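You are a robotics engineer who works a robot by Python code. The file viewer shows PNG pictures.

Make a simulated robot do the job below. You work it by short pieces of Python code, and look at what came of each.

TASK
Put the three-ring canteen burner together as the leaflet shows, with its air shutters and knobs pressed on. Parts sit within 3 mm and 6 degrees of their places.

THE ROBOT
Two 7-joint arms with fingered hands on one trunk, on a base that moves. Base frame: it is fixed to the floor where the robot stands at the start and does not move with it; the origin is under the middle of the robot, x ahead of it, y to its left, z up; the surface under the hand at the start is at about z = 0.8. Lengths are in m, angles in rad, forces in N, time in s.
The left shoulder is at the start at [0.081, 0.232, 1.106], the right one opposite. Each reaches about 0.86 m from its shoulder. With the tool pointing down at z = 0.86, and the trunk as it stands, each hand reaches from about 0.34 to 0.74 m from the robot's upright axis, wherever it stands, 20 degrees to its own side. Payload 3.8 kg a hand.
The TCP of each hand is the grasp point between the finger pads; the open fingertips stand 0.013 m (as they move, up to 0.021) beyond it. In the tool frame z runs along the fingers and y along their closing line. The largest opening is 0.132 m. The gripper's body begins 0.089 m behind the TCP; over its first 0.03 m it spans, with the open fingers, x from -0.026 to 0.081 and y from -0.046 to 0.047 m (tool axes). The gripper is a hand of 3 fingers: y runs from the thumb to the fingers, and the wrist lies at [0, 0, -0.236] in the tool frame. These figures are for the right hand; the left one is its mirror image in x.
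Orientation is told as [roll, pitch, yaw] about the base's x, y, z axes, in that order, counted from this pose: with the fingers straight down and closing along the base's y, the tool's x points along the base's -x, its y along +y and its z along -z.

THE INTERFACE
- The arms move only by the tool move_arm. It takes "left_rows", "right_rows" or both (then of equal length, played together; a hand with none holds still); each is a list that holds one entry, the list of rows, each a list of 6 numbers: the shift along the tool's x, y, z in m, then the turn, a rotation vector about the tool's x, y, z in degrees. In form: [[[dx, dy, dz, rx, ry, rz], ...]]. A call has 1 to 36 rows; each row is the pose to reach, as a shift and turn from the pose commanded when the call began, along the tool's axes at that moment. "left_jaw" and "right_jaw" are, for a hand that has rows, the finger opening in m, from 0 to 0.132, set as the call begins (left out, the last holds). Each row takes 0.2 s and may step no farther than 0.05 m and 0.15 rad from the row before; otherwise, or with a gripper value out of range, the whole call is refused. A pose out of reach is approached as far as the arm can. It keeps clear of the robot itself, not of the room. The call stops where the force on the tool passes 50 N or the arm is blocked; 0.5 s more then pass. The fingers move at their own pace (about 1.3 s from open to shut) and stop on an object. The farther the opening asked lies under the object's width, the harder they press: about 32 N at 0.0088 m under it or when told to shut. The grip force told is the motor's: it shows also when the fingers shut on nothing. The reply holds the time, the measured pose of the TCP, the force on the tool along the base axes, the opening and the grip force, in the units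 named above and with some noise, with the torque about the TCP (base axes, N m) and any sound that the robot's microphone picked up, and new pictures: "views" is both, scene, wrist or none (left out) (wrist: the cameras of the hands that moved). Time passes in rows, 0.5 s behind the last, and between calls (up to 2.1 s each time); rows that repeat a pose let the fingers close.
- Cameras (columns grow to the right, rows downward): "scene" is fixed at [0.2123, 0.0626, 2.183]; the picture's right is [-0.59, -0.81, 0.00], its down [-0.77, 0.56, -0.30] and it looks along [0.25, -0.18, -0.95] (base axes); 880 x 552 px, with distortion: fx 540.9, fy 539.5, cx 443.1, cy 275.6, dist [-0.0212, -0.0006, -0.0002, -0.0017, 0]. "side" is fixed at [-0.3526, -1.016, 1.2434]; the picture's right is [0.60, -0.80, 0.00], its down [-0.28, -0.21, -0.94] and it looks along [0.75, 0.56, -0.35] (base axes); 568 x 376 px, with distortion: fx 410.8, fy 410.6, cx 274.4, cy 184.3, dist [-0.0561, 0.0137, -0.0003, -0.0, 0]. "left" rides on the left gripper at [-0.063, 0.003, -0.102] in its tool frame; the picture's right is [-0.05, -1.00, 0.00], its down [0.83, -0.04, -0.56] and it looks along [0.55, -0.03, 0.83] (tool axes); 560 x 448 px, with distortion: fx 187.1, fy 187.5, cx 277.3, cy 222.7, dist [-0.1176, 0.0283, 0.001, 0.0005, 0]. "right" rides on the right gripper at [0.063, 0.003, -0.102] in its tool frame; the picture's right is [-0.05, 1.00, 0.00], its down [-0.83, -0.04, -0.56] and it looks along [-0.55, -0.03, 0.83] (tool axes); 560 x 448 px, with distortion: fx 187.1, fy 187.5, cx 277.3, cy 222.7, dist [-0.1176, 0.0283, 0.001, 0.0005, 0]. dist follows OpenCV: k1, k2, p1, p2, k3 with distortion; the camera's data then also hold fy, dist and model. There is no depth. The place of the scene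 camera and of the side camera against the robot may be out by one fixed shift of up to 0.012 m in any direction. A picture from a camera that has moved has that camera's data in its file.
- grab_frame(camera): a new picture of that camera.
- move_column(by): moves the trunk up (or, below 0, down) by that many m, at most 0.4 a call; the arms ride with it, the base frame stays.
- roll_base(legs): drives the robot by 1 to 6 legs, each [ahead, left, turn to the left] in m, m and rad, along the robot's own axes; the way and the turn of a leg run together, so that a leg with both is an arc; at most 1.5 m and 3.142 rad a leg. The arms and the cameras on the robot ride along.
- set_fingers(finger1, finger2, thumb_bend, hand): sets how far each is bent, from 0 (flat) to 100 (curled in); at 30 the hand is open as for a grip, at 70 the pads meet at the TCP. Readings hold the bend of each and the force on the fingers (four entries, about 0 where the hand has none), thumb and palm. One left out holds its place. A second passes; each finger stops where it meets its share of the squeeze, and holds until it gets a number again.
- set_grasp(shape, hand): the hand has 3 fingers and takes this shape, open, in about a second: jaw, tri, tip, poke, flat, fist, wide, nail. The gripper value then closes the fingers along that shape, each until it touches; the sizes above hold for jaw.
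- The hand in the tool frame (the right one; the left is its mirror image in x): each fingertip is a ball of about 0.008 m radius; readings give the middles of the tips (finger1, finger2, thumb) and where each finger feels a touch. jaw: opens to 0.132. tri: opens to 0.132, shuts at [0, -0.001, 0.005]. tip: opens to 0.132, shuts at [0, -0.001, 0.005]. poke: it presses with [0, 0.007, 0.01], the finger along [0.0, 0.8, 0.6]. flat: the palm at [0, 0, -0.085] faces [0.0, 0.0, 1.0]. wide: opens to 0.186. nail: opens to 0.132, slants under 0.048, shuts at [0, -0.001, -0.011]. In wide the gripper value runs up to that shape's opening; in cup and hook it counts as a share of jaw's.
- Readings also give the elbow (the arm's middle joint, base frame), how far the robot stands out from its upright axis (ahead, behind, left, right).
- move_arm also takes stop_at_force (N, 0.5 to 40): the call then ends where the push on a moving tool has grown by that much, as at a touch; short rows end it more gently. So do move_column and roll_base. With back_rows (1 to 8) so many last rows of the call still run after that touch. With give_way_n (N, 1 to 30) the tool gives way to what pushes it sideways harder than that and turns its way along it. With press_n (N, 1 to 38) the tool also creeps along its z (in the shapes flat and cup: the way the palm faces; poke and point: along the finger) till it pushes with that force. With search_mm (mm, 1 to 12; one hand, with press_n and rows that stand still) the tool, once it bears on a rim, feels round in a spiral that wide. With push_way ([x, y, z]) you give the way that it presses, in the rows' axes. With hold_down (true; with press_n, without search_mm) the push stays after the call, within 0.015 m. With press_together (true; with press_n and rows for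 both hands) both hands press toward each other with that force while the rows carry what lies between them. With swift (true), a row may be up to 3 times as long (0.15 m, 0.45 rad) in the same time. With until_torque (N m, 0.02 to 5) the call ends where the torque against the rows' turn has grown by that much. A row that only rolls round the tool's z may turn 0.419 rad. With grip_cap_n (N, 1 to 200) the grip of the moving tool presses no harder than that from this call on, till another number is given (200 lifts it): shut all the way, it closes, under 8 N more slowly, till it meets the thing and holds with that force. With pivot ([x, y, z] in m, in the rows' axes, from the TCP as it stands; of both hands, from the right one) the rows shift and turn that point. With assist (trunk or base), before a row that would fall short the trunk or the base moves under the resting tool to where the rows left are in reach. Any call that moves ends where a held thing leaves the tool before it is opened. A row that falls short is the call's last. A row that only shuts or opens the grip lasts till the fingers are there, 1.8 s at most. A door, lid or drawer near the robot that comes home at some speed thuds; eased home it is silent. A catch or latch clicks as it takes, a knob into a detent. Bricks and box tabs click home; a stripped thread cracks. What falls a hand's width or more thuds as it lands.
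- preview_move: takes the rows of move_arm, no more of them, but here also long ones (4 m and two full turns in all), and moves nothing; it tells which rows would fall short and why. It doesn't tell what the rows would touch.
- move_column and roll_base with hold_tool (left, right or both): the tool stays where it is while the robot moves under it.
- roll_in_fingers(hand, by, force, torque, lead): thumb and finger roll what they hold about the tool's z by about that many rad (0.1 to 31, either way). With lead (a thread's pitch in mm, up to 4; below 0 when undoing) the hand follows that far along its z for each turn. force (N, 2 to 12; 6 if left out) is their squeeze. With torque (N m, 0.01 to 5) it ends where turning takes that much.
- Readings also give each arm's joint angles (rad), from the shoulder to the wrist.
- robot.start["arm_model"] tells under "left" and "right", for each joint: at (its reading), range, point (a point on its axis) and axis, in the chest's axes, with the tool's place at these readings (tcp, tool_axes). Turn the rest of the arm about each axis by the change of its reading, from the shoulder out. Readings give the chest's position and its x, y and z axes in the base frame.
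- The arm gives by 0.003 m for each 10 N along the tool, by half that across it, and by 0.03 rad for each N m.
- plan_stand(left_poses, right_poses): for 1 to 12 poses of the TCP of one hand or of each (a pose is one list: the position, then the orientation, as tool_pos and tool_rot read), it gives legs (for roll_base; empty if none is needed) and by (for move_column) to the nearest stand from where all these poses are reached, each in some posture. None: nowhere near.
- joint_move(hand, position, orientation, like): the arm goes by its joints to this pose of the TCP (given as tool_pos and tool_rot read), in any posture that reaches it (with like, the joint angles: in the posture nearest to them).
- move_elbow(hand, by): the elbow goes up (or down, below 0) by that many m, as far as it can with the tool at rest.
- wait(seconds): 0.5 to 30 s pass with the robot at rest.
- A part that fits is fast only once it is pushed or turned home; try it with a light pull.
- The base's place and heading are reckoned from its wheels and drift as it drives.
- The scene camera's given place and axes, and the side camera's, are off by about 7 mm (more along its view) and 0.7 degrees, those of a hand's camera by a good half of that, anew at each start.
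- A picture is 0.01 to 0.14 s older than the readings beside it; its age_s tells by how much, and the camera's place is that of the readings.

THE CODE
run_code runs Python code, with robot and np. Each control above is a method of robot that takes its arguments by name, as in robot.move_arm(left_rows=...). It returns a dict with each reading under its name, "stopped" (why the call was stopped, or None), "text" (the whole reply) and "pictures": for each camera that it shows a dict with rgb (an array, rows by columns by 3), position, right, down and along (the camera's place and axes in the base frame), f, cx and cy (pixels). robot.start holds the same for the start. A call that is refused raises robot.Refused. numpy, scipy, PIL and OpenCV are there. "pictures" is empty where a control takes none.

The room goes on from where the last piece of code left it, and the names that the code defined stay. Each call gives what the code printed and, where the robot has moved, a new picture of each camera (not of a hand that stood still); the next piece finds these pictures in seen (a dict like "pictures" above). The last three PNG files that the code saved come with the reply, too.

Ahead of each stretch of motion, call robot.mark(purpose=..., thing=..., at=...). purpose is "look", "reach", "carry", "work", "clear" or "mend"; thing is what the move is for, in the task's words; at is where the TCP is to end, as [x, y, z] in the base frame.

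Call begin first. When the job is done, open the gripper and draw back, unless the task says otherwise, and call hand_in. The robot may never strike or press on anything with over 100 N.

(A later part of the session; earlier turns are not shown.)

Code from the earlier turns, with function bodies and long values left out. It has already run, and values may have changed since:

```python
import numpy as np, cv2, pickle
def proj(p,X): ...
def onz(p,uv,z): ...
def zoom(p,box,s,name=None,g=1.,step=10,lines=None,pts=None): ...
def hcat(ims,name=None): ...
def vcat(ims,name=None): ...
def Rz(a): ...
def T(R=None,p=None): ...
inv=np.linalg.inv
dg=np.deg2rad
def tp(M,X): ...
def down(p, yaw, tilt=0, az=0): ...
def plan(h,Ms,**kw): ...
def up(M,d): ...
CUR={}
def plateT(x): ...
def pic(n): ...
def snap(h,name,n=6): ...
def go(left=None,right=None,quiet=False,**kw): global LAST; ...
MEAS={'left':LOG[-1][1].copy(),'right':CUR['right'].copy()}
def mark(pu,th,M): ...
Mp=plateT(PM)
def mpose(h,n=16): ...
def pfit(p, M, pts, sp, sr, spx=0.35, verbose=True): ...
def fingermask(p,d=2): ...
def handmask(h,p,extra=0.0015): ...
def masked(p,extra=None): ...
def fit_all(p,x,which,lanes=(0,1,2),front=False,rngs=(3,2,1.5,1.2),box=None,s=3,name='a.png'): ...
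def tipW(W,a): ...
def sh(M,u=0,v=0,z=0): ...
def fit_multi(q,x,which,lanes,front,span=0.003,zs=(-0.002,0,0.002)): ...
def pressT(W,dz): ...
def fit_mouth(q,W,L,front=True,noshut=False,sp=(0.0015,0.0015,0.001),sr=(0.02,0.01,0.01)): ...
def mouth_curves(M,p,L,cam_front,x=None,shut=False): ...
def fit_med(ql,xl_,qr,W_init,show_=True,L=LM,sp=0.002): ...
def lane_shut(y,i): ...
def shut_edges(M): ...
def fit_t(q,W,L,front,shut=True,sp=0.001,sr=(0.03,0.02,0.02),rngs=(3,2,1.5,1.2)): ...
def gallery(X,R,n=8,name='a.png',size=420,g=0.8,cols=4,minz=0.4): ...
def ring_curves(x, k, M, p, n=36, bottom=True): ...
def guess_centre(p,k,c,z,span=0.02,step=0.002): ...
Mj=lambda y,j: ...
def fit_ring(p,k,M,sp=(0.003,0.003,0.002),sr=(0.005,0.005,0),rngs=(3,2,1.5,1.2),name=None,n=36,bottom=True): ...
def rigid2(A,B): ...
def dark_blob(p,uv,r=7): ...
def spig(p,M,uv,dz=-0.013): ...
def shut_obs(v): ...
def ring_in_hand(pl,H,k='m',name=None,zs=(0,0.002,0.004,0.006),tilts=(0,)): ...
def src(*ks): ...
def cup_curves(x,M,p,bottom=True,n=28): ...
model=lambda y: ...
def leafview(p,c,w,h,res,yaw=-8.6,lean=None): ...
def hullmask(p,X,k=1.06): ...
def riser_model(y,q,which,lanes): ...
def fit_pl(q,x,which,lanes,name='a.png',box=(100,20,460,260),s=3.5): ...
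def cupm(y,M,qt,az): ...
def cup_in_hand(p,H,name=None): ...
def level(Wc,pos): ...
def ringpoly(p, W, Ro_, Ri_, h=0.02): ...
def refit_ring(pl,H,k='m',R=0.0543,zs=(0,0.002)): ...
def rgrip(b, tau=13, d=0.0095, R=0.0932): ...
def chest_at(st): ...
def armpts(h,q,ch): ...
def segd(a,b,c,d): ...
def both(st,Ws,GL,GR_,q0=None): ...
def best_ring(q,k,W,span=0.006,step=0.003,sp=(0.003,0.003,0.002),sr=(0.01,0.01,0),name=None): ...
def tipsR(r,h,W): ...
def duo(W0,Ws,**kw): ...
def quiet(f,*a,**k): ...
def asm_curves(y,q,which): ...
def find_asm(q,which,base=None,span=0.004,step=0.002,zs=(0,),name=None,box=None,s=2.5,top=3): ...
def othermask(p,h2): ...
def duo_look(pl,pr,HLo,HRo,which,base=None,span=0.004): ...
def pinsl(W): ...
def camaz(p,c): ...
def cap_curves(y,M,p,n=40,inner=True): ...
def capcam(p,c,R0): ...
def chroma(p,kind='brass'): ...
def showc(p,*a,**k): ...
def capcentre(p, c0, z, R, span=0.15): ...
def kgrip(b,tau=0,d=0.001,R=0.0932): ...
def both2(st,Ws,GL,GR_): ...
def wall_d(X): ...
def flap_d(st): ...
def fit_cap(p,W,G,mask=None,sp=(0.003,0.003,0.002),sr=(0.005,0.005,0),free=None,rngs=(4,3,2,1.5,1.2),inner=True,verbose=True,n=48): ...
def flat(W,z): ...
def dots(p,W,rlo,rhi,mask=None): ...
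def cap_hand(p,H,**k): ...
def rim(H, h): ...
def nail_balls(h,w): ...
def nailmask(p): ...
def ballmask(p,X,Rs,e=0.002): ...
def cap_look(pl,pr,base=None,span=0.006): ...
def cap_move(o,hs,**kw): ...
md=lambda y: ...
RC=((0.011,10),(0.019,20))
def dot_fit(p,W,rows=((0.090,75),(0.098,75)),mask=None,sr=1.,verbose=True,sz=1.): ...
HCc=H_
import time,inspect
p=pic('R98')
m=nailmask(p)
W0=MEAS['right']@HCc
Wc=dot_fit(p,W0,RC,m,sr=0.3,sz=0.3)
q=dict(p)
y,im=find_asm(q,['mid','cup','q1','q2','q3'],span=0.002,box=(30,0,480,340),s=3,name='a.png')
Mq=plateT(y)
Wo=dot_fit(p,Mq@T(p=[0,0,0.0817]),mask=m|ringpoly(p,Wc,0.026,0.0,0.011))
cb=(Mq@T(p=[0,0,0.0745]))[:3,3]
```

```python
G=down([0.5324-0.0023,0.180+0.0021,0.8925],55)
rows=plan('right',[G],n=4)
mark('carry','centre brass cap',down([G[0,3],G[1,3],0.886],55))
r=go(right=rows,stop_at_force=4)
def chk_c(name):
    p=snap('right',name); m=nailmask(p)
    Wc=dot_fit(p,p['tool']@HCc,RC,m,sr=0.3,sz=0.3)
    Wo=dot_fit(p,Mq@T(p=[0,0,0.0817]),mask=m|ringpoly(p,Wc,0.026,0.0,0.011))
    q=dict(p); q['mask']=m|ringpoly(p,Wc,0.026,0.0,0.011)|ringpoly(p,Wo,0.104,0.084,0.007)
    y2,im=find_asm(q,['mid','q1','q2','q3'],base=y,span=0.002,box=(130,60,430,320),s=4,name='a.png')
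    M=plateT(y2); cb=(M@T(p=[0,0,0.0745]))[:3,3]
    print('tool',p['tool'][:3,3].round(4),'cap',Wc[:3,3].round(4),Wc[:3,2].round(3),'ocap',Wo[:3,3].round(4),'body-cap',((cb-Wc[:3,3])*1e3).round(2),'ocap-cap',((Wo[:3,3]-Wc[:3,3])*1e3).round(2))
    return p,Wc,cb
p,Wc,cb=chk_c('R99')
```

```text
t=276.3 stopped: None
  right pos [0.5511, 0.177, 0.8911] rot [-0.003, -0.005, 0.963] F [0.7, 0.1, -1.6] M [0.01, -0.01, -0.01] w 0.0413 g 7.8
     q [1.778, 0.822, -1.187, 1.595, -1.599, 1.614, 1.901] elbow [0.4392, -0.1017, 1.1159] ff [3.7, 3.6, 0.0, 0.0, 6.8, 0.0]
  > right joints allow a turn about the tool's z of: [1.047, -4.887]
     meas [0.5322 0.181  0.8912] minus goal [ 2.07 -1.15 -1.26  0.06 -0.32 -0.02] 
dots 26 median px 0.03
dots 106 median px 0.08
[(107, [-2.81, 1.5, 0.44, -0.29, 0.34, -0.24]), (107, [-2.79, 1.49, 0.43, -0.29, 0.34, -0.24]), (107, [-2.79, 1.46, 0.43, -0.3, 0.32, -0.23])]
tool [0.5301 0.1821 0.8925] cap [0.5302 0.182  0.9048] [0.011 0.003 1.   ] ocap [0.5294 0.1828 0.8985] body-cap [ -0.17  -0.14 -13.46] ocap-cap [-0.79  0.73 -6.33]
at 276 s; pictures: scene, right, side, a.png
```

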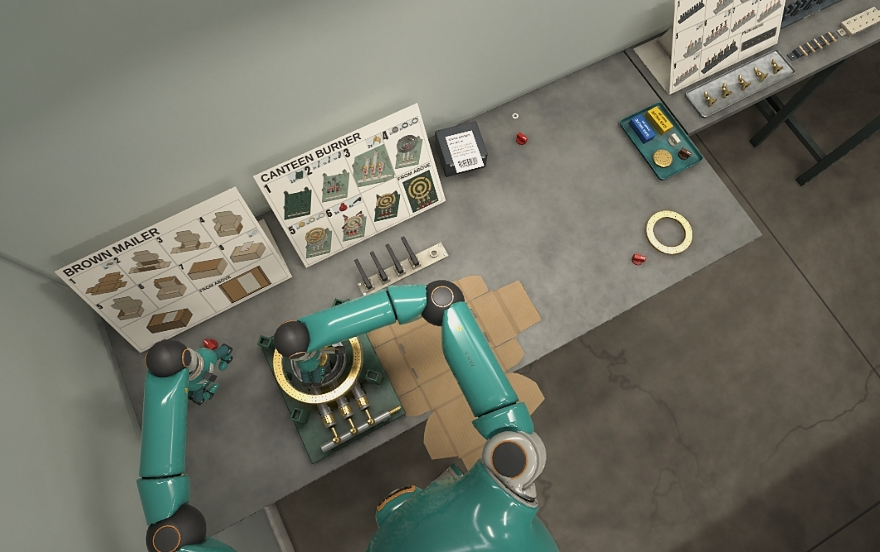

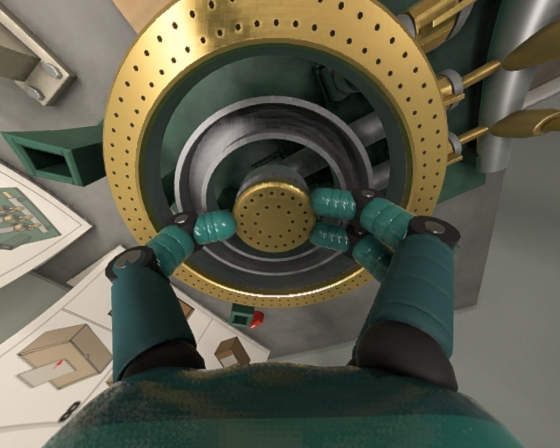

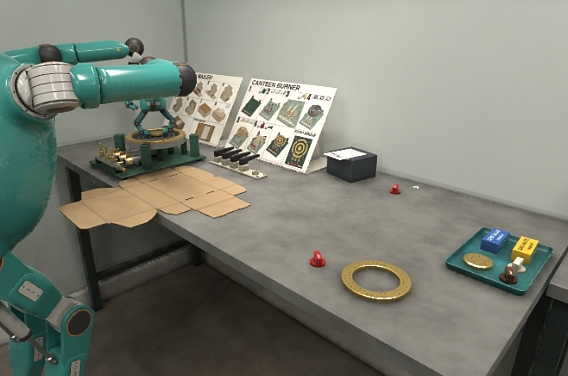

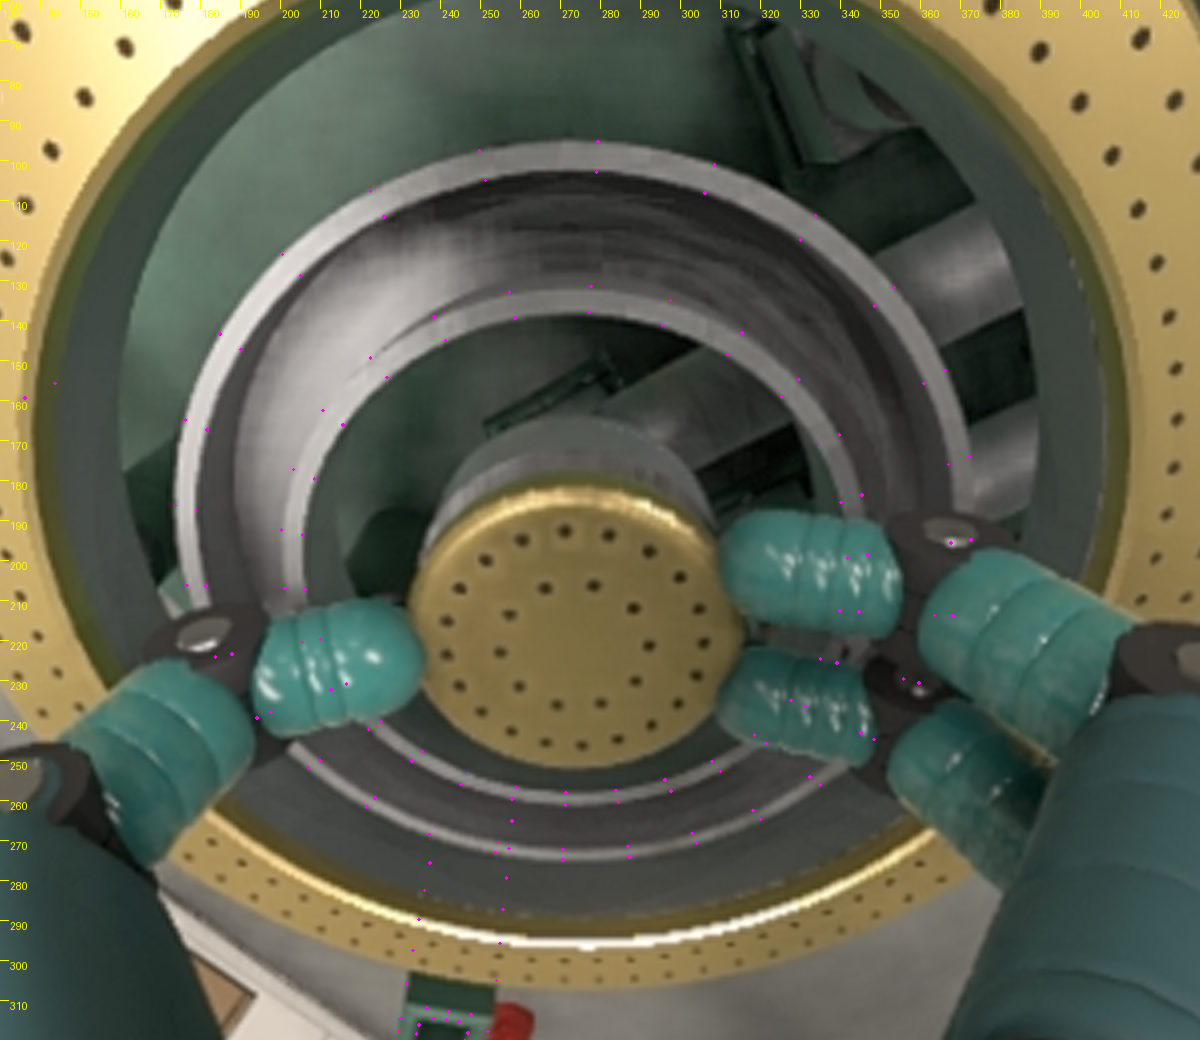

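```python
G2=down([G[0,3]-0.0001,G[1,3],0.8925-0.0085],55)
rows=plan('right',[G2],n=8)
r=go(right=rows,stop_at_force=4)
p,Wc,cb=chk_c('R100')
```

```text
t=278.6 stopped: stopped in row 8 (right hand): the force on the tool changed by as much as was asked; the commanded pose now lies on the row's line, as far along as the tool got
  right pos [0.5502, 0.1762, 0.8858] rot [-0.004, -0.005, 0.963] F [-0.4, -0.9, 0.1] M [-0.01, -0.04, -0.04] w 0.0416 g 8.1
     q [1.77, 0.822, -1.192, 1.599, -1.607, 1.606, 1.902] elbow [0.4361, -0.1016, 1.1102] ff [3.9, 3.9, 0.0, 0.0, 9.5, 0.0]
  > right joints allow a turn about the tool's z of: [1.047, -4.887]
  > stopped in row 8 (right hand): the force on the tool changed by as much as was asked; the commanded pose now lies on the row's line, as far along as the tool got
     meas [0.5311 0.1809 0.8858] minus goal [ 1.13 -1.19  1.76  0.1  -0.36  0.05] RESYNC
dots 26 median px 0.03
dots 99 median px 0.09
[(107, [-0.98, 0.89, -0.58, -0.18, 0.2, -0.2]), (106, [-0.99, 0.89, -0.57, -0.18, 0.2, -0.19]), (106, [-0.99, 0.92, -0.57, -0.19, 0.2, -0.21])]
tool [0.5311 0.1809 0.8858] cap [0.5311 0.1809 0.8983] [-0.002  0.002  1.   ] ocap [0.5309 0.182  0.8973] body-cap [ 0.59  0.25 -8.  ] ocap-cap [-0.18  1.1  -0.98]
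at 279 s; pictures: scene, right, side, a.png
```

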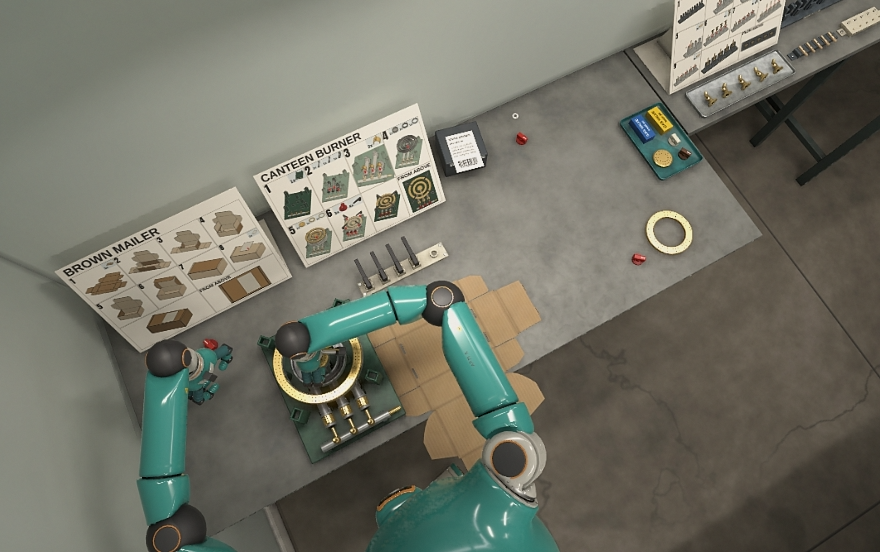

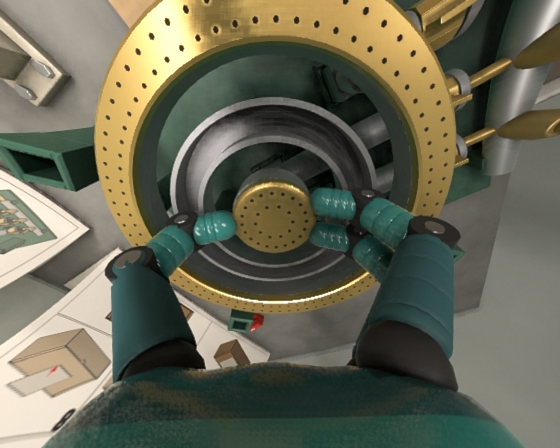

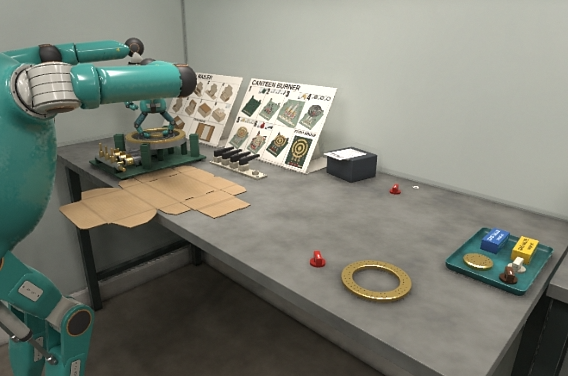

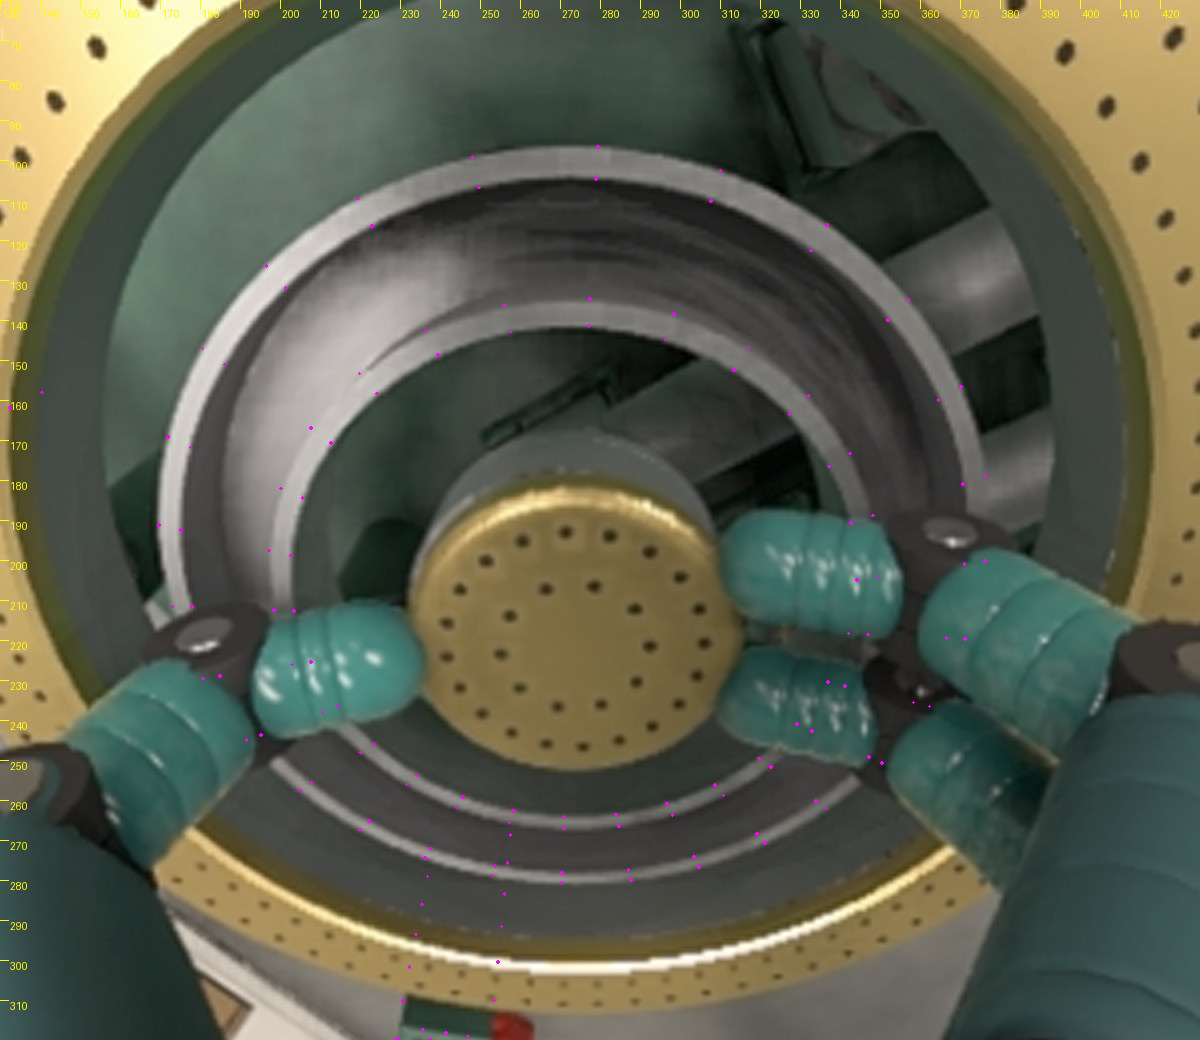

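```python
mark('clear','centre brass cap',up(CUR['right'],0.05))
r=go(right=[CUR['right']]*3,right_jaw=0.0475,grip_cap_n=200)
print(r['right_fingertips'],r['right_touch'])
p,Wc,cb=chk_c('R101')
```

```text
t=279.8 stopped: None
  right pos [0.5502, 0.1762, 0.8856] rot [-0.003, -0.005, 0.963] F [-0.1, 0.1, -0.2] M [0.0, -0.02, 0.02] w 0.0482 g 0.0
     q [1.768, 0.822, -1.19, 1.597, -1.607, 1.606, 1.902] elbow [0.4386, -0.1015, 1.1135] ff [0.1, 0.0, 0.1, 0.1, 0.3, 0.0]
  > right joints allow a turn about the tool's z of: [1.047, -4.887]
     meas [0.5311 0.1809 0.8856] minus goal [-0.   -0.01 -0.2   0.04  0.05 -0.  ] 
Traceback (most recent call last):
  File "code253", line 3, in <module>
    print(r['right_fingertips'],r['right_touch'])
                                ~^^^^^^^^^^^^^^^
KeyError: 'right_touch'
at 280 s; pictures: scene, right, side
```

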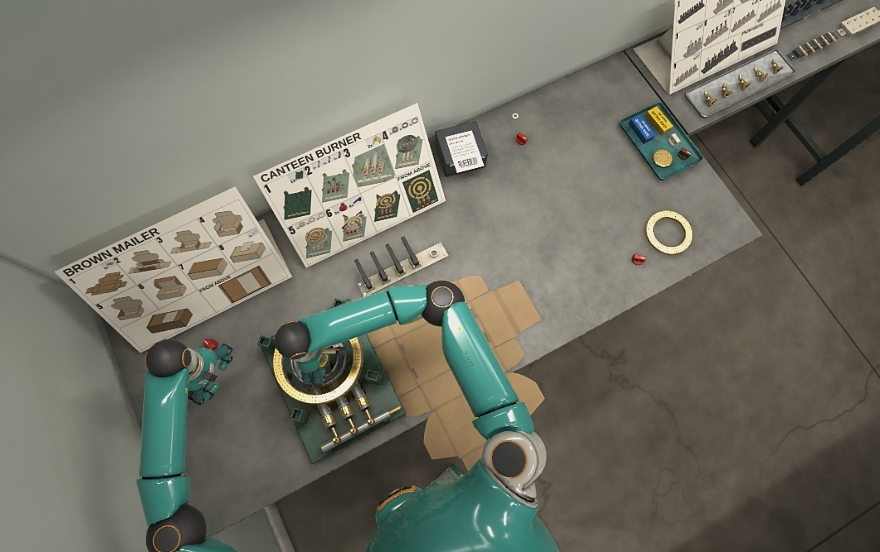

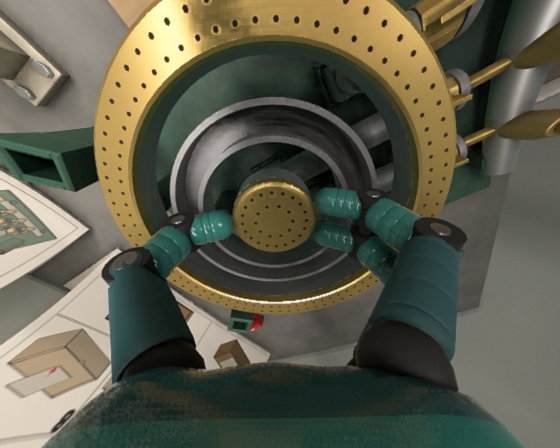

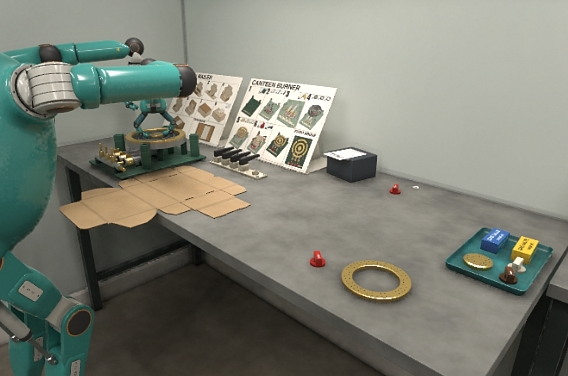

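```python
print(r['right_fingertips'])
p,Wc,cb=chk_c('R101')
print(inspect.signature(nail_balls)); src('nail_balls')
```

```text
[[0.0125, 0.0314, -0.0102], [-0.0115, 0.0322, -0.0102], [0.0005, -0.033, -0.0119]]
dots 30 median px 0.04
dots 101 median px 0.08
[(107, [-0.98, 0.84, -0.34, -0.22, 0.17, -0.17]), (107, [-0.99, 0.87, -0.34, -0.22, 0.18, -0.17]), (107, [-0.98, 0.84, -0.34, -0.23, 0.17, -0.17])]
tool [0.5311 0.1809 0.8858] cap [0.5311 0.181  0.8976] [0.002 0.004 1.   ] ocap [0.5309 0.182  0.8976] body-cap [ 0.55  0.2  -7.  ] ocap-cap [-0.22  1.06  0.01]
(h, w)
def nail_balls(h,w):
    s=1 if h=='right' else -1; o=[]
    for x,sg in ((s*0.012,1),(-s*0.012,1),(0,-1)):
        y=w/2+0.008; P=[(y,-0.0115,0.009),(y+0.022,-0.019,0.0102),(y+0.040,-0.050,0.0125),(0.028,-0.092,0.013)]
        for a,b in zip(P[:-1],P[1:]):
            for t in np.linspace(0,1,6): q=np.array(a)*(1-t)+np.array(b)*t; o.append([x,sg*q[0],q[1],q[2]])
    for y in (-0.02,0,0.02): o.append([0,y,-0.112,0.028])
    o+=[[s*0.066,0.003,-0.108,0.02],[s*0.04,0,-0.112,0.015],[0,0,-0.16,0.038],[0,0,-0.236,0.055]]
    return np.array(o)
at 280 s; pictures: a.png
```

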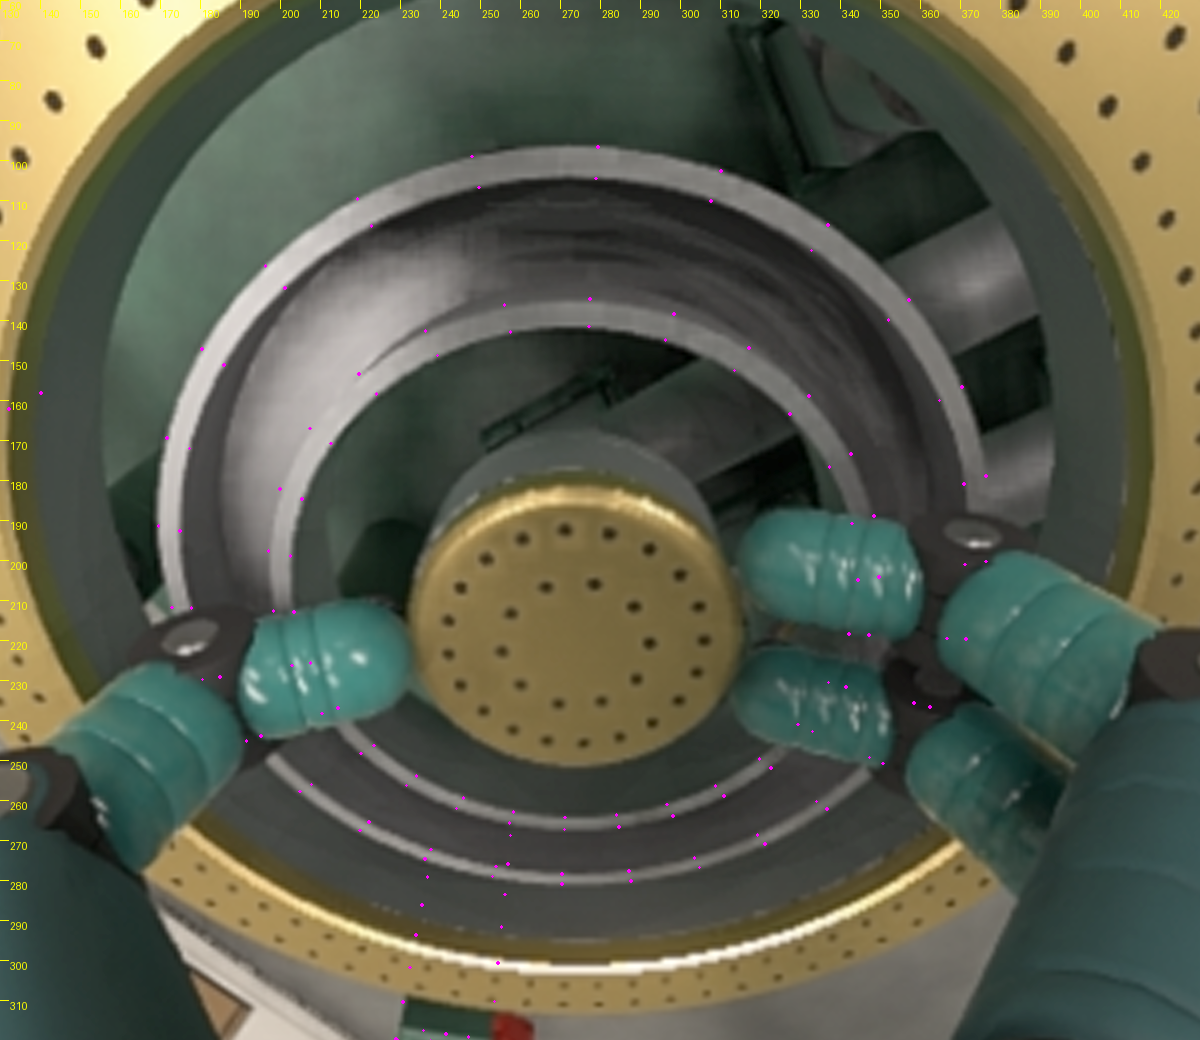

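```python
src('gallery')
gallery(np.array([0.27,-0.648,0.815]),0.035,8,'a.png')
gallery(np.array([0.743,-0.624,0.815]),0.035,8,'b.png')
gallery(np.array([0.735,0.39,0.815]),0.035,8,'c.png')
```

```text
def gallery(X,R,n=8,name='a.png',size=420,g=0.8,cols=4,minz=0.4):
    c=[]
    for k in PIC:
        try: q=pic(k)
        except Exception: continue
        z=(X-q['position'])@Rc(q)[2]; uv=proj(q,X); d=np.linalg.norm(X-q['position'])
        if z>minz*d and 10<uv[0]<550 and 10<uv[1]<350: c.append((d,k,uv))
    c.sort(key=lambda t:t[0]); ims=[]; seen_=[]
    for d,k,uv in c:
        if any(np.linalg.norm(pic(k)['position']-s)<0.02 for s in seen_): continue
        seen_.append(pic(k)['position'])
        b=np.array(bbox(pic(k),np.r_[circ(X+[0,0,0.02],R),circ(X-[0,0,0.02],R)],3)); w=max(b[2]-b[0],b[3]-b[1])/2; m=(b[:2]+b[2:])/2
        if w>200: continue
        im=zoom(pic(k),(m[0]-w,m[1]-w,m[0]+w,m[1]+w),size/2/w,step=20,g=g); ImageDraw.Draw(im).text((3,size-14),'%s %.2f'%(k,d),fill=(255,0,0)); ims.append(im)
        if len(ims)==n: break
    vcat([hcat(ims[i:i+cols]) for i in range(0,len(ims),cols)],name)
at 280 s; pictures: a.png, b.png, c.png
```

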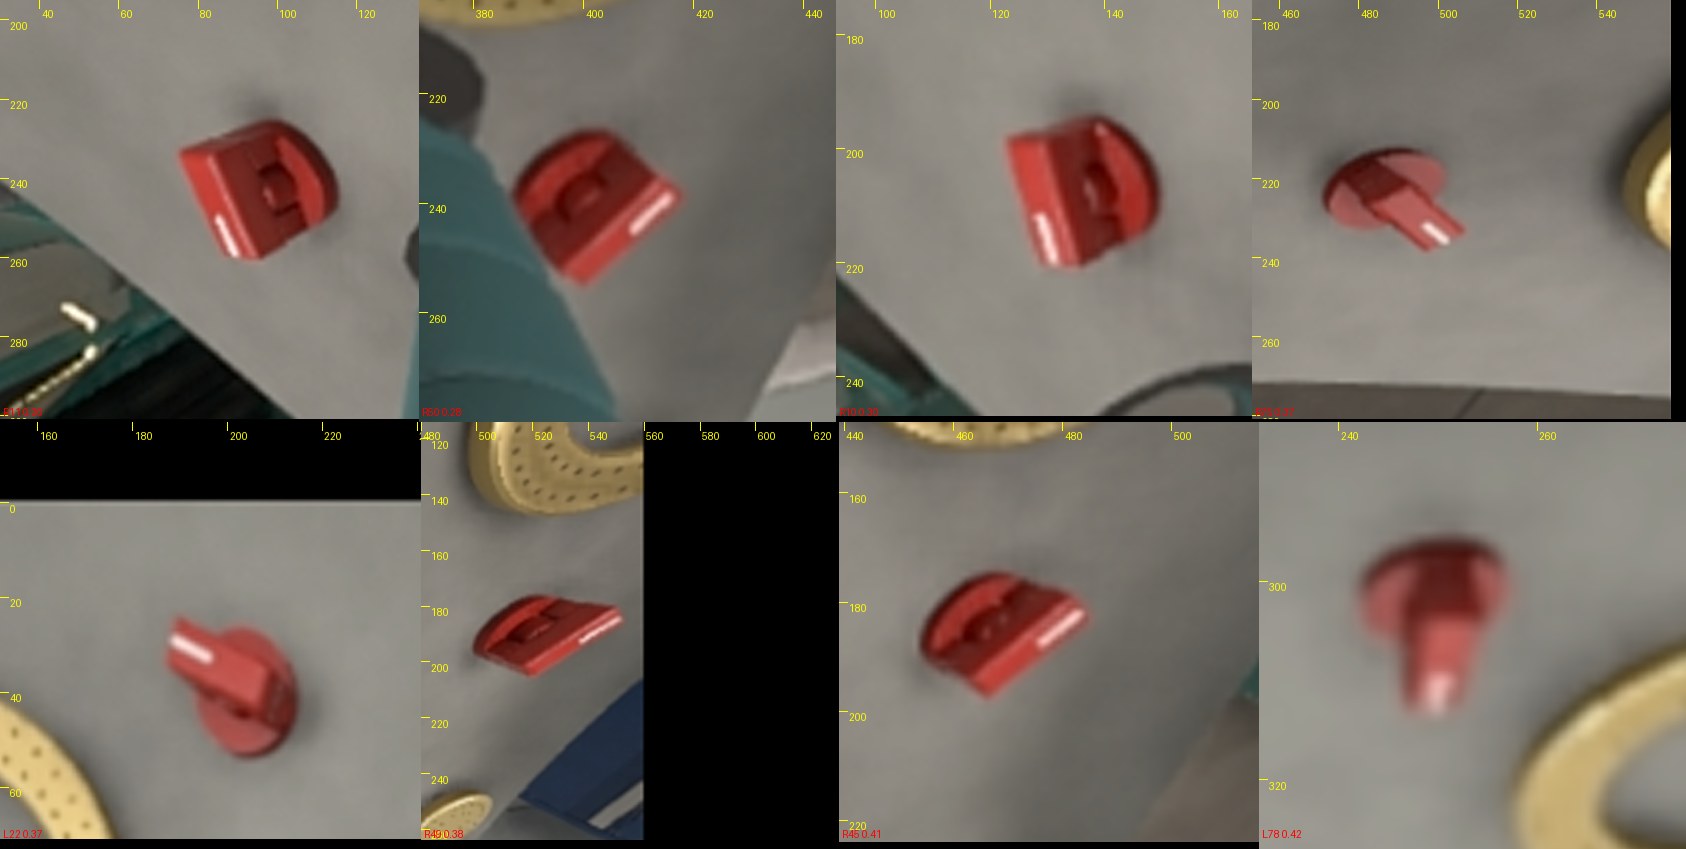

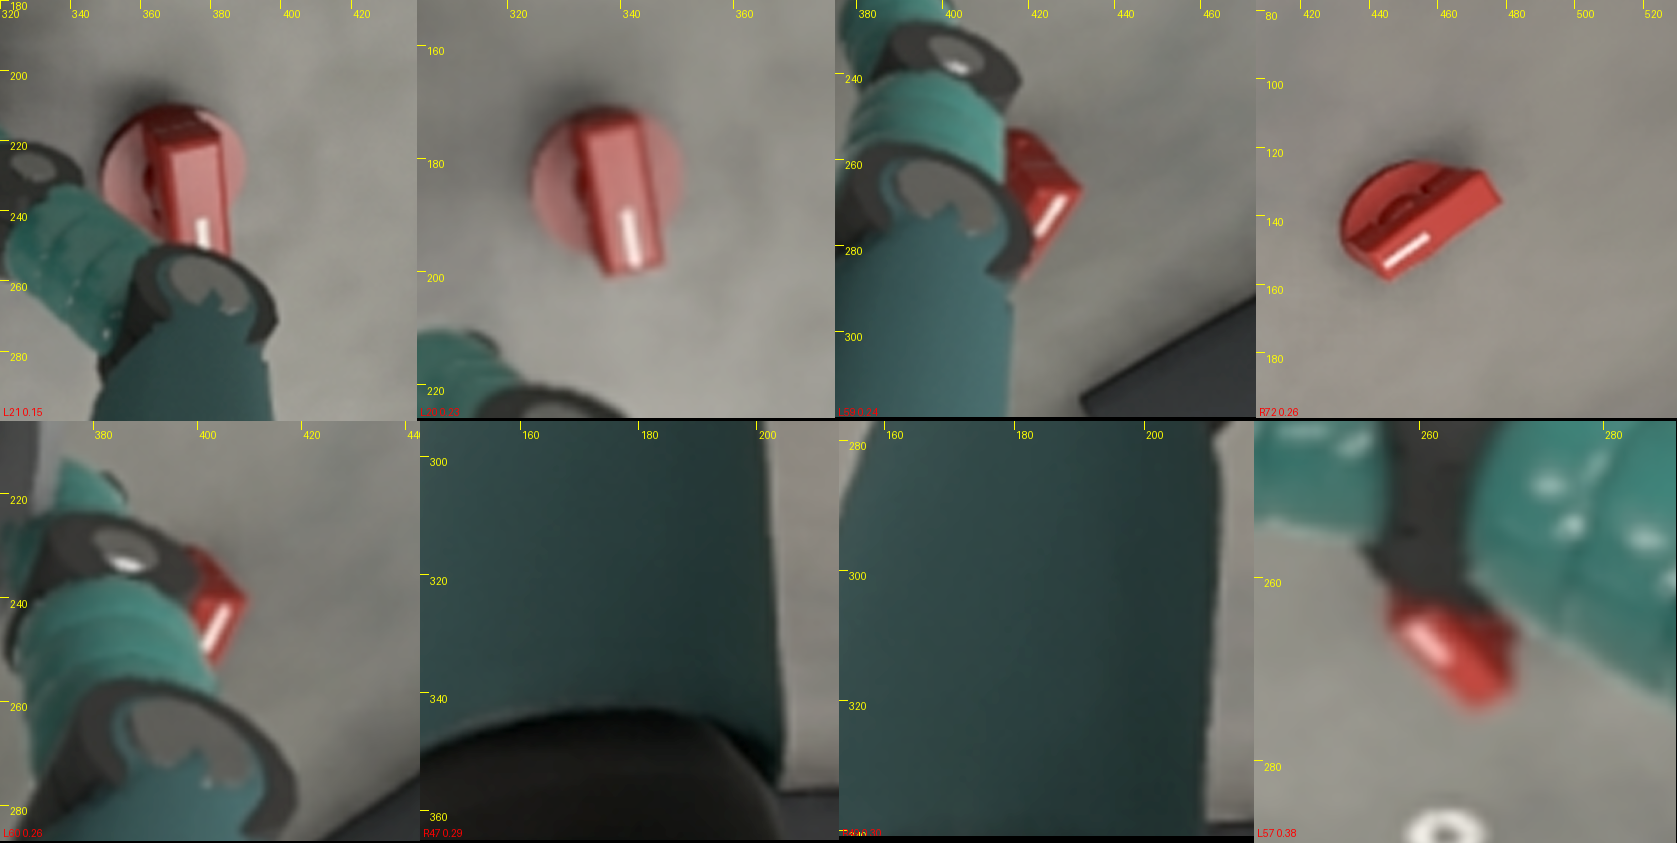

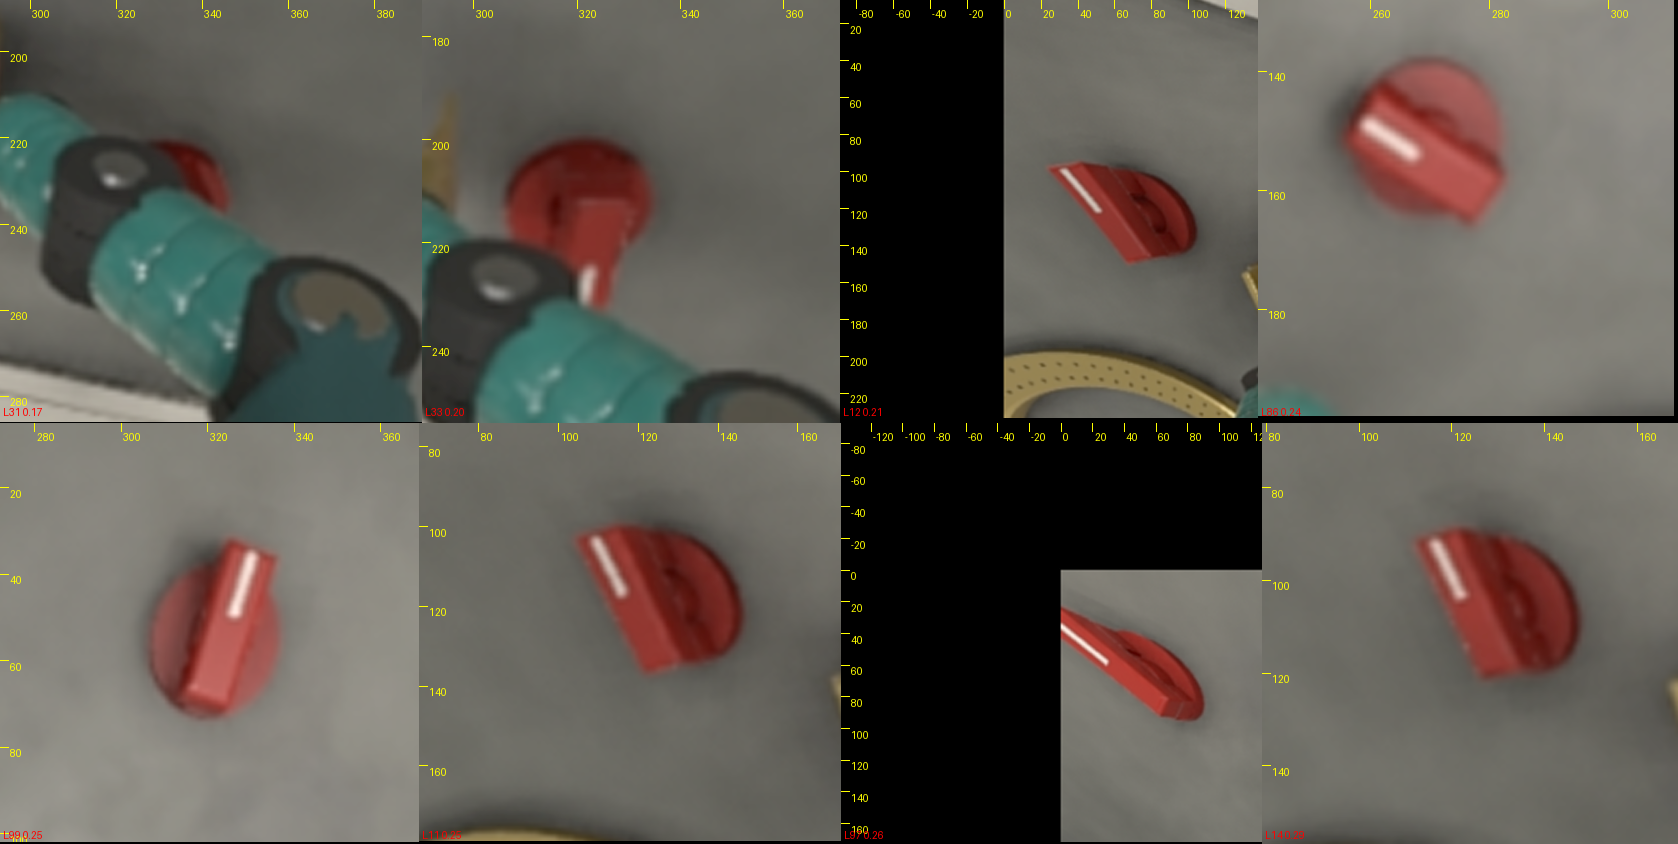

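```python
from scipy.optimize import least_squares
def redness(p):
    a=p['rgb'].astype(float)+1; return (a[...,0]-0.5*(a[...,1]+a[...,2]))/a[...,0]
KG=dict(Rd=0.0165,td=0.005,Lb=0.033,Wb=0.011,hb=0.027,x0=0.003,x1=0.015,wl=0.002,xb=0.0)
def knob_parts(G):
    a=np.linspace(0,2*np.pi,40,endpoint=False)
    disc=np.array([[G['Rd']*np.cos(t),G['Rd']*np.sin(t),z] for t in a for z in (0,G['td'])])
    bar=np.array([[G['xb']+sx*G['Lb']/2,sy*G['Wb']/2,z] for sx in(-1,1) for sy in(-1,1) for z in (G['td'],G['hb'])])
    line=np.array([[x,sy*G['wl']/2,G['hb']] for x in(G['x0'],G['x1']) for sy in(-1,1)])
    return disc,bar,line
from scipy.spatial import ConvexHull
def sdpoly(uv,P):
    h=ConvexHull(uv); return (P@h.equations[:,:2].T+h.equations[:,2]).max(1)
def knob_prep(p,W,G,pad=6,mask=None):
    d,b,l=knob_parts(G); uv=proj(p,tp(W,np.r_[d,b])); lo=np.maximum(uv.min(0)-pad,0).astype(int); hi=np.minimum(uv.max(0)+pad,[559,447]).astype(int)
    xs,ys=np.meshgrid(np.arange(lo[0],hi[0]+1),np.arange(lo[1],hi[1]+1)); xs=xs.ravel(); ys=ys.ravel()
    a=p['rgb'].astype(float)[ys,xs]; R=redness(p)[ys,xs]
    keep=np.ones(len(xs),bool) if mask is None else ~mask[ys,xs]
    keep&=~((a[:,1]>a[:,0]+12))
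    return dict(p=p,P=np.c_[xs,ys][keep].astype(float),R=R[keep],a=a[keep])
def knob_res(D,W,G,off=(0,0),wl=1.):
    d,b,l=knob_parts(G); p=D['p']; P=D['P']-np.array(off)
    s=np.minimum(sdpoly(proj(p,tp(W,d)),P),sdpoly(proj(p,tp(W,b)),P)); sl=sdpoly(proj(p,tp(W,l)),P)
    from scipy.special import erf
    m=0.5-0.5*erf(s/1.1); ml=0.5-0.5*erf(sl/1.1)
    if 'lev' not in D:
        ins=(s<-1.5)&(sl>1.5); out=s>2
        D['lev']=(np.median(D['R'][out]) if out.any() else 0.03, np.percentile(D['R'][ins],15))
    o=np.clip((D['R']-D['lev'][0])/(D['lev'][1]-D['lev'][0]),0,1)
    return o-m*(1-ml*0.9*wl)
KP={'L':[0.735,0.39],'R1':[0.27,-0.648],'R2':[0.743,-0.624]}
KV={'L':['L12','L86','L99','L11','L14'],'R1':['R11','R10','R75','L22','R45','R93','R94'],'R2':['L20','R72','L21']}
def kW(x,y,a,z=0.8010): return T(Rz(a),[x,y,z]) if False else np.array([[np.cos(a),-np.sin(a),0,x],[np.sin(a),np.cos(a),0,y],[0,0,1,z],[0,0,0,1.]])
def knob_init(p,xy,z=0.801,G=None,R=0.035):
    G=G or KG
    r=redness(p); uv=proj(p,np.array([xy[0],xy[1],z+0.012])); m=(r>0.3).astype(np.uint8)
    n,lab,st,cen=cv2.connectedComponentsWithStats(m); k=[i for i in range(1,n) if st[i,4]>40]
    i=min(k,key=lambda i:np.linalg.norm(cen[i]-uv)); c=onz(p,cen[i],z+0.013)
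    best=[]
    for a in np.arange(0,360,15):
        W=kW(c[0],c[1],dg(a),z); D=knob_prep(p,kW(c[0],c[1],0,z),G,10)
        s=least_squares(lambda v:knob_res(D,kW(c[0]+v[0]*1e-3,c[1]+v[1]*1e-3,dg(a+v[2]),z),G),np.zeros(3),diff_step=None,max_nfev=8,x_scale=[1,1,3])
        best.append((s.cost,c[0]+s.x[0]*1e-3,c[1]+s.x[1]*1e-3,(a+s.x[2])%360))
    best.sort(); return best[0]
KI={}
for k in KV:
    for n in KV[k]:
        try:
            b=knob_init(pic(n),KP[k]); KI[k,n]=b; print(k,n,np.round(b,4))
        except Exception as e: print(k,n,'fail',str(e)[:60])
```

```text
L L12 [174.9011   0.744    0.3842   8.5392]
L L86 [ 4.6273  0.7494  0.3885 10.4381]
L L99 [19.9039  0.7444  0.3878 16.8453]
L L11 [ 39.5947   0.7441   0.3863 192.8699]
L L14 [ 26.2313   0.7437   0.3866 192.5233]
R1 R11 [72.9268  0.2793 -0.6509 28.3651]
R1 R10 [23.7728  0.276  -0.6507 32.2354]
R1 R75 [ 19.7753   0.2718  -0.6442 214.7255]
R1 L22 [ 15.0213   0.2733  -0.6468 231.9537]
R1 R45 [17.9316  0.275  -0.6479 55.8065]
R1 R93 [218.8653   0.2664  -0.6472 252.1302]
R1 R94 [313.7398   0.2686  -0.6392 331.3857]
R2 L20 [  7.2311   0.7458  -0.6247 186.9379]
R2 R72 [35.485   0.7406 -0.6253 13.6465]
R2 L21 [ 91.2123   0.7468  -0.6247 187.4759]
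at 280 s; pictures: none, as the robot has not moved
```

```python
use=[('L','L86'),('L','L99'),('L','L11'),('L','L14'),('L','L12'),('R1','R11'),('R1','R10'),('R1','R75'),('R1','L22'),('R1','R45'),('R2','L20'),('R2','R72')]
def whitec(p,xy,z=0.828):
    uv=proj(p,np.array([xy[0],xy[1],z])); a=p['rgb'].astype(float); r=redness(p)>0.3
    from scipy.ndimage import binary_fill_holes,binary_closing,binary_erosion
    f=binary_fill_holes(binary_closing(r,iterations=2)); ys,xs=np.nonzero(f&(a.min(2)>150)); k=np.hypot(xs-uv[0],ys-uv[1])<45
    P=np.array([onz(p,(x,y),z) for x,y in zip(xs[k],ys[k])]); c=P.mean(0); w,v=np.linalg.eigh(np.cov(P[:,:2].T)); d=v[:,1]
    if d@(c[:2]-np.array(xy))<0: d=-d
    return c.round(4),np.degrees(np.arctan2(d[1],d[0])).round(1),(np.sqrt(12*w)*1e3).round(1)
for k,n in use:
    try: print(k,n,whitec(pic(n),KI[k,n][1:3]))
    except Exception as e: print(k,n,e)
```

```text
L L86 (array([0.7571, 0.3893, 0.828 ]), np.float64(14.8), array([ 2.1, 11.6]))
L L99 (array([0.7503, 0.3901, 0.828 ]), np.float64(14.6), array([ 2. , 11.2]))
L L11 (array([0.7528, 0.3865, 0.828 ]), np.float64(12.1), array([ 0.9, 10.6]))
L L14 (array([0.7515, 0.3865, 0.828 ]), np.float64(13.7), array([ 1. , 10.9]))
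L L12 (array([0.7525, 0.3852, 0.828 ]), np.float64(12.8), array([ 1.1, 10.3]))
R1 R11 (array([ 0.2795, -0.6582,  0.828 ]), np.float64(-140.5), array([ 2.4, 10.3]))
R1 R10 (array([ 0.2742, -0.6578,  0.828 ]), np.float64(-139.3), array([ 2.4, 10.7]))
R1 R75 (array([ 0.2704, -0.645 ,  0.828 ]), np.float64(-138.4), array([ 2.1, 11. ]))
R1 L22 (array([ 0.2712, -0.6507,  0.828 ]), np.float64(-138.7), array([ 2.2, 12. ]))
R1 R45 (array([ 0.2733, -0.6563,  0.828 ]), np.float64(-136.3), array([2.1, 9.7]))
R2 L20 (array([ 0.7393, -0.6251,  0.828 ]), np.float64(-170.8), array([ 2.4, 11. ]))
R2 R72 (array([ 0.7322, -0.6249,  0.828 ]), np.float64(-171.0), array([ 2. , 11.5]))
at 280 s; pictures: none, as the robot has not moved
```

```python
KA={'L':14.,'R1':221.,'R2':189.}
keys=['Rd','td','Lb','Wb','hb','x0','x1','xb']
Ds=[knob_prep(pic(n),kW(*KI[k,n][1:3],dg(KA[k])),KG,9) for k,n in use]
def unpack(v):
    G=dict(KG); 
    for i,kk in enumerate(keys): G[kk]=KG[kk]+v[i]*1e-3
    return G
def f(v):
    G=unpack(v); o=[]
    for i,(k,n) in enumerate(use):
        x,y=KI[k,n][1:3]; w=v[len(keys)+3*i:len(keys)+3*i+3]
        o.append(knob_res(Ds[i],kW(x+w[0]*1e-3,y+w[1]*1e-3,dg(KA[k]+w[2])),G)); o.append([w[2]*0.3])
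    return np.concatenate(o)
v=np.zeros(len(keys)+3*len(use))
for it in range(2):
    s=least_squares(f,v,loss='soft_l1',f_scale=0.3,max_nfev=15); v=s.x
    for D in Ds: D.pop('lev',None)
G=unpack(v); print({k:round(x*1e3,2) for k,x in G.items()},s.cost)
ims=[]
def knob_curves(W,G):
    d,b,l=knob_parts(G); return [tp(W,d),tp(W,b),tp(W,l)]
def knob_draw(p,W,G,size=330):
    d,b,l=knob_parts(G); uv=proj(p,tp(W,np.r_[d,b])); c=(uv.min(0)+uv.max(0))/2; w=np.ptp(uv,axis=0).max()/2+8
    E=[(0,1),(2,3),(4,5),(6,7),(1,3),(3,7),(7,5),(5,1)]
    pts=np.concatenate([d]+[np.linspace(b[i],b[j],8) for i,j in E]+[l])
    return zoom(p,(c[0]-w,c[1]-w,c[0]+w,c[1]+w),size/2/w,step=20,g=0.8,pts=proj(p,tp(W,pts)))
KW={}
for i,(k,n) in enumerate(use):
    x,y=KI[k,n][1:3]; w=v[len(keys)+3*i:len(keys)+3*i+3]; W=kW(x+w[0]*1e-3,y+w[1]*1e-3,dg(KA[k]+w[2])); KW[k,n]=W; print(k,n,W[:2,3].round(4),round(KA[k]+w[2],1))
    ims.append(knob_draw(pic(n),W,G))
vcat([hcat(ims[i:i+4]) for i in (0,4,8)],'a.png')
```

```text
{'Rd': np.float64(16.17), 'td': np.float64(4.95), 'Lb': np.float64(30.82), 'Wb': np.float64(11.36), 'hb': np.float64(20.14), 'x0': np.float64(2.25), 'x1': np.float64(14.61), 'wl': 2.0, 'xb': np.float64(0.1)} 43.62454427890065
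L L86 [0.7489 0.3889] 13.4
Traceback (most recent call last):
  File "code258", line 30, in <module>
    ims.append(knob_draw(pic(n),W,G))
               ~~~~~~~~~^^^^^^^^^^^^
  File "code258", line 26, in knob_draw
    return zoom(p,(c[0]-w,c[1]-w,c[0]+w,c[1]+w),size/2/w,step=20,g=0.8,pts=proj(p,tp(W,pts)))
ValueError: operands could not be broadcast together with shapes (2,) (3,)
at 280 s; pictures: none, as the robot has not moved
```

```python
def knob_draw(p,W,G,size=330):
    d,b,l=knob_parts(G); uv=proj(p,tp(W,np.r_[d,b])); c=(uv.min(0)+uv.max(0))/2; w=np.ptp(uv,axis=0).max()/2+8
    E=[(0,1),(2,3),(4,5),(6,7),(1,3),(3,7),(7,5),(5,1)]
    pts=np.concatenate([d]+[np.linspace(b[i],b[j],8) for i,j in E]+[l])
    return zoom(p,(c[0]-w,c[1]-w,c[0]+w,c[1]+w),size/2/w,step=20,g=0.8,pts=tp(W,pts))
ims=[]
for i,(k,n) in enumerate(use):
    x,y=KI[k,n][1:3]; w=v[len(keys)+3*i:len(keys)+3*i+3]; W=kW(x+w[0]*1e-3,y+w[1]*1e-3,dg(KA[k]+w[2])); KW[k,n]=W; print(k,n,W[:2,3].round(4),round(KA[k]+w[2],1))
    ims.append(knob_draw(pic(n),W,G))
vcat([hcat(ims[i:i+4]) for i in (0,4,8)],'a.png')
```

```text
L L86 [0.7489 0.3889] 13.4
L L99 [0.7449 0.3879] 13.0
L L11 [0.7441 0.3898] 13.8
L L14 [0.7439 0.3897] 13.5
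L L12 [0.7437 0.3903] 14.6
R1 R11 [ 0.2733 -0.6476] 220.2
R1 R10 [ 0.2726 -0.6484] 221.0
R1 R75 [ 0.2713 -0.6446] 219.2
R1 L22 [ 0.2726 -0.6474] 221.2
R1 R45 [ 0.2722 -0.646 ] 221.0
R2 L20 [ 0.7453 -0.6249] 190.9
R2 R72 [ 0.7422 -0.627 ] 190.2
at 280 s; pictures: a.png
```

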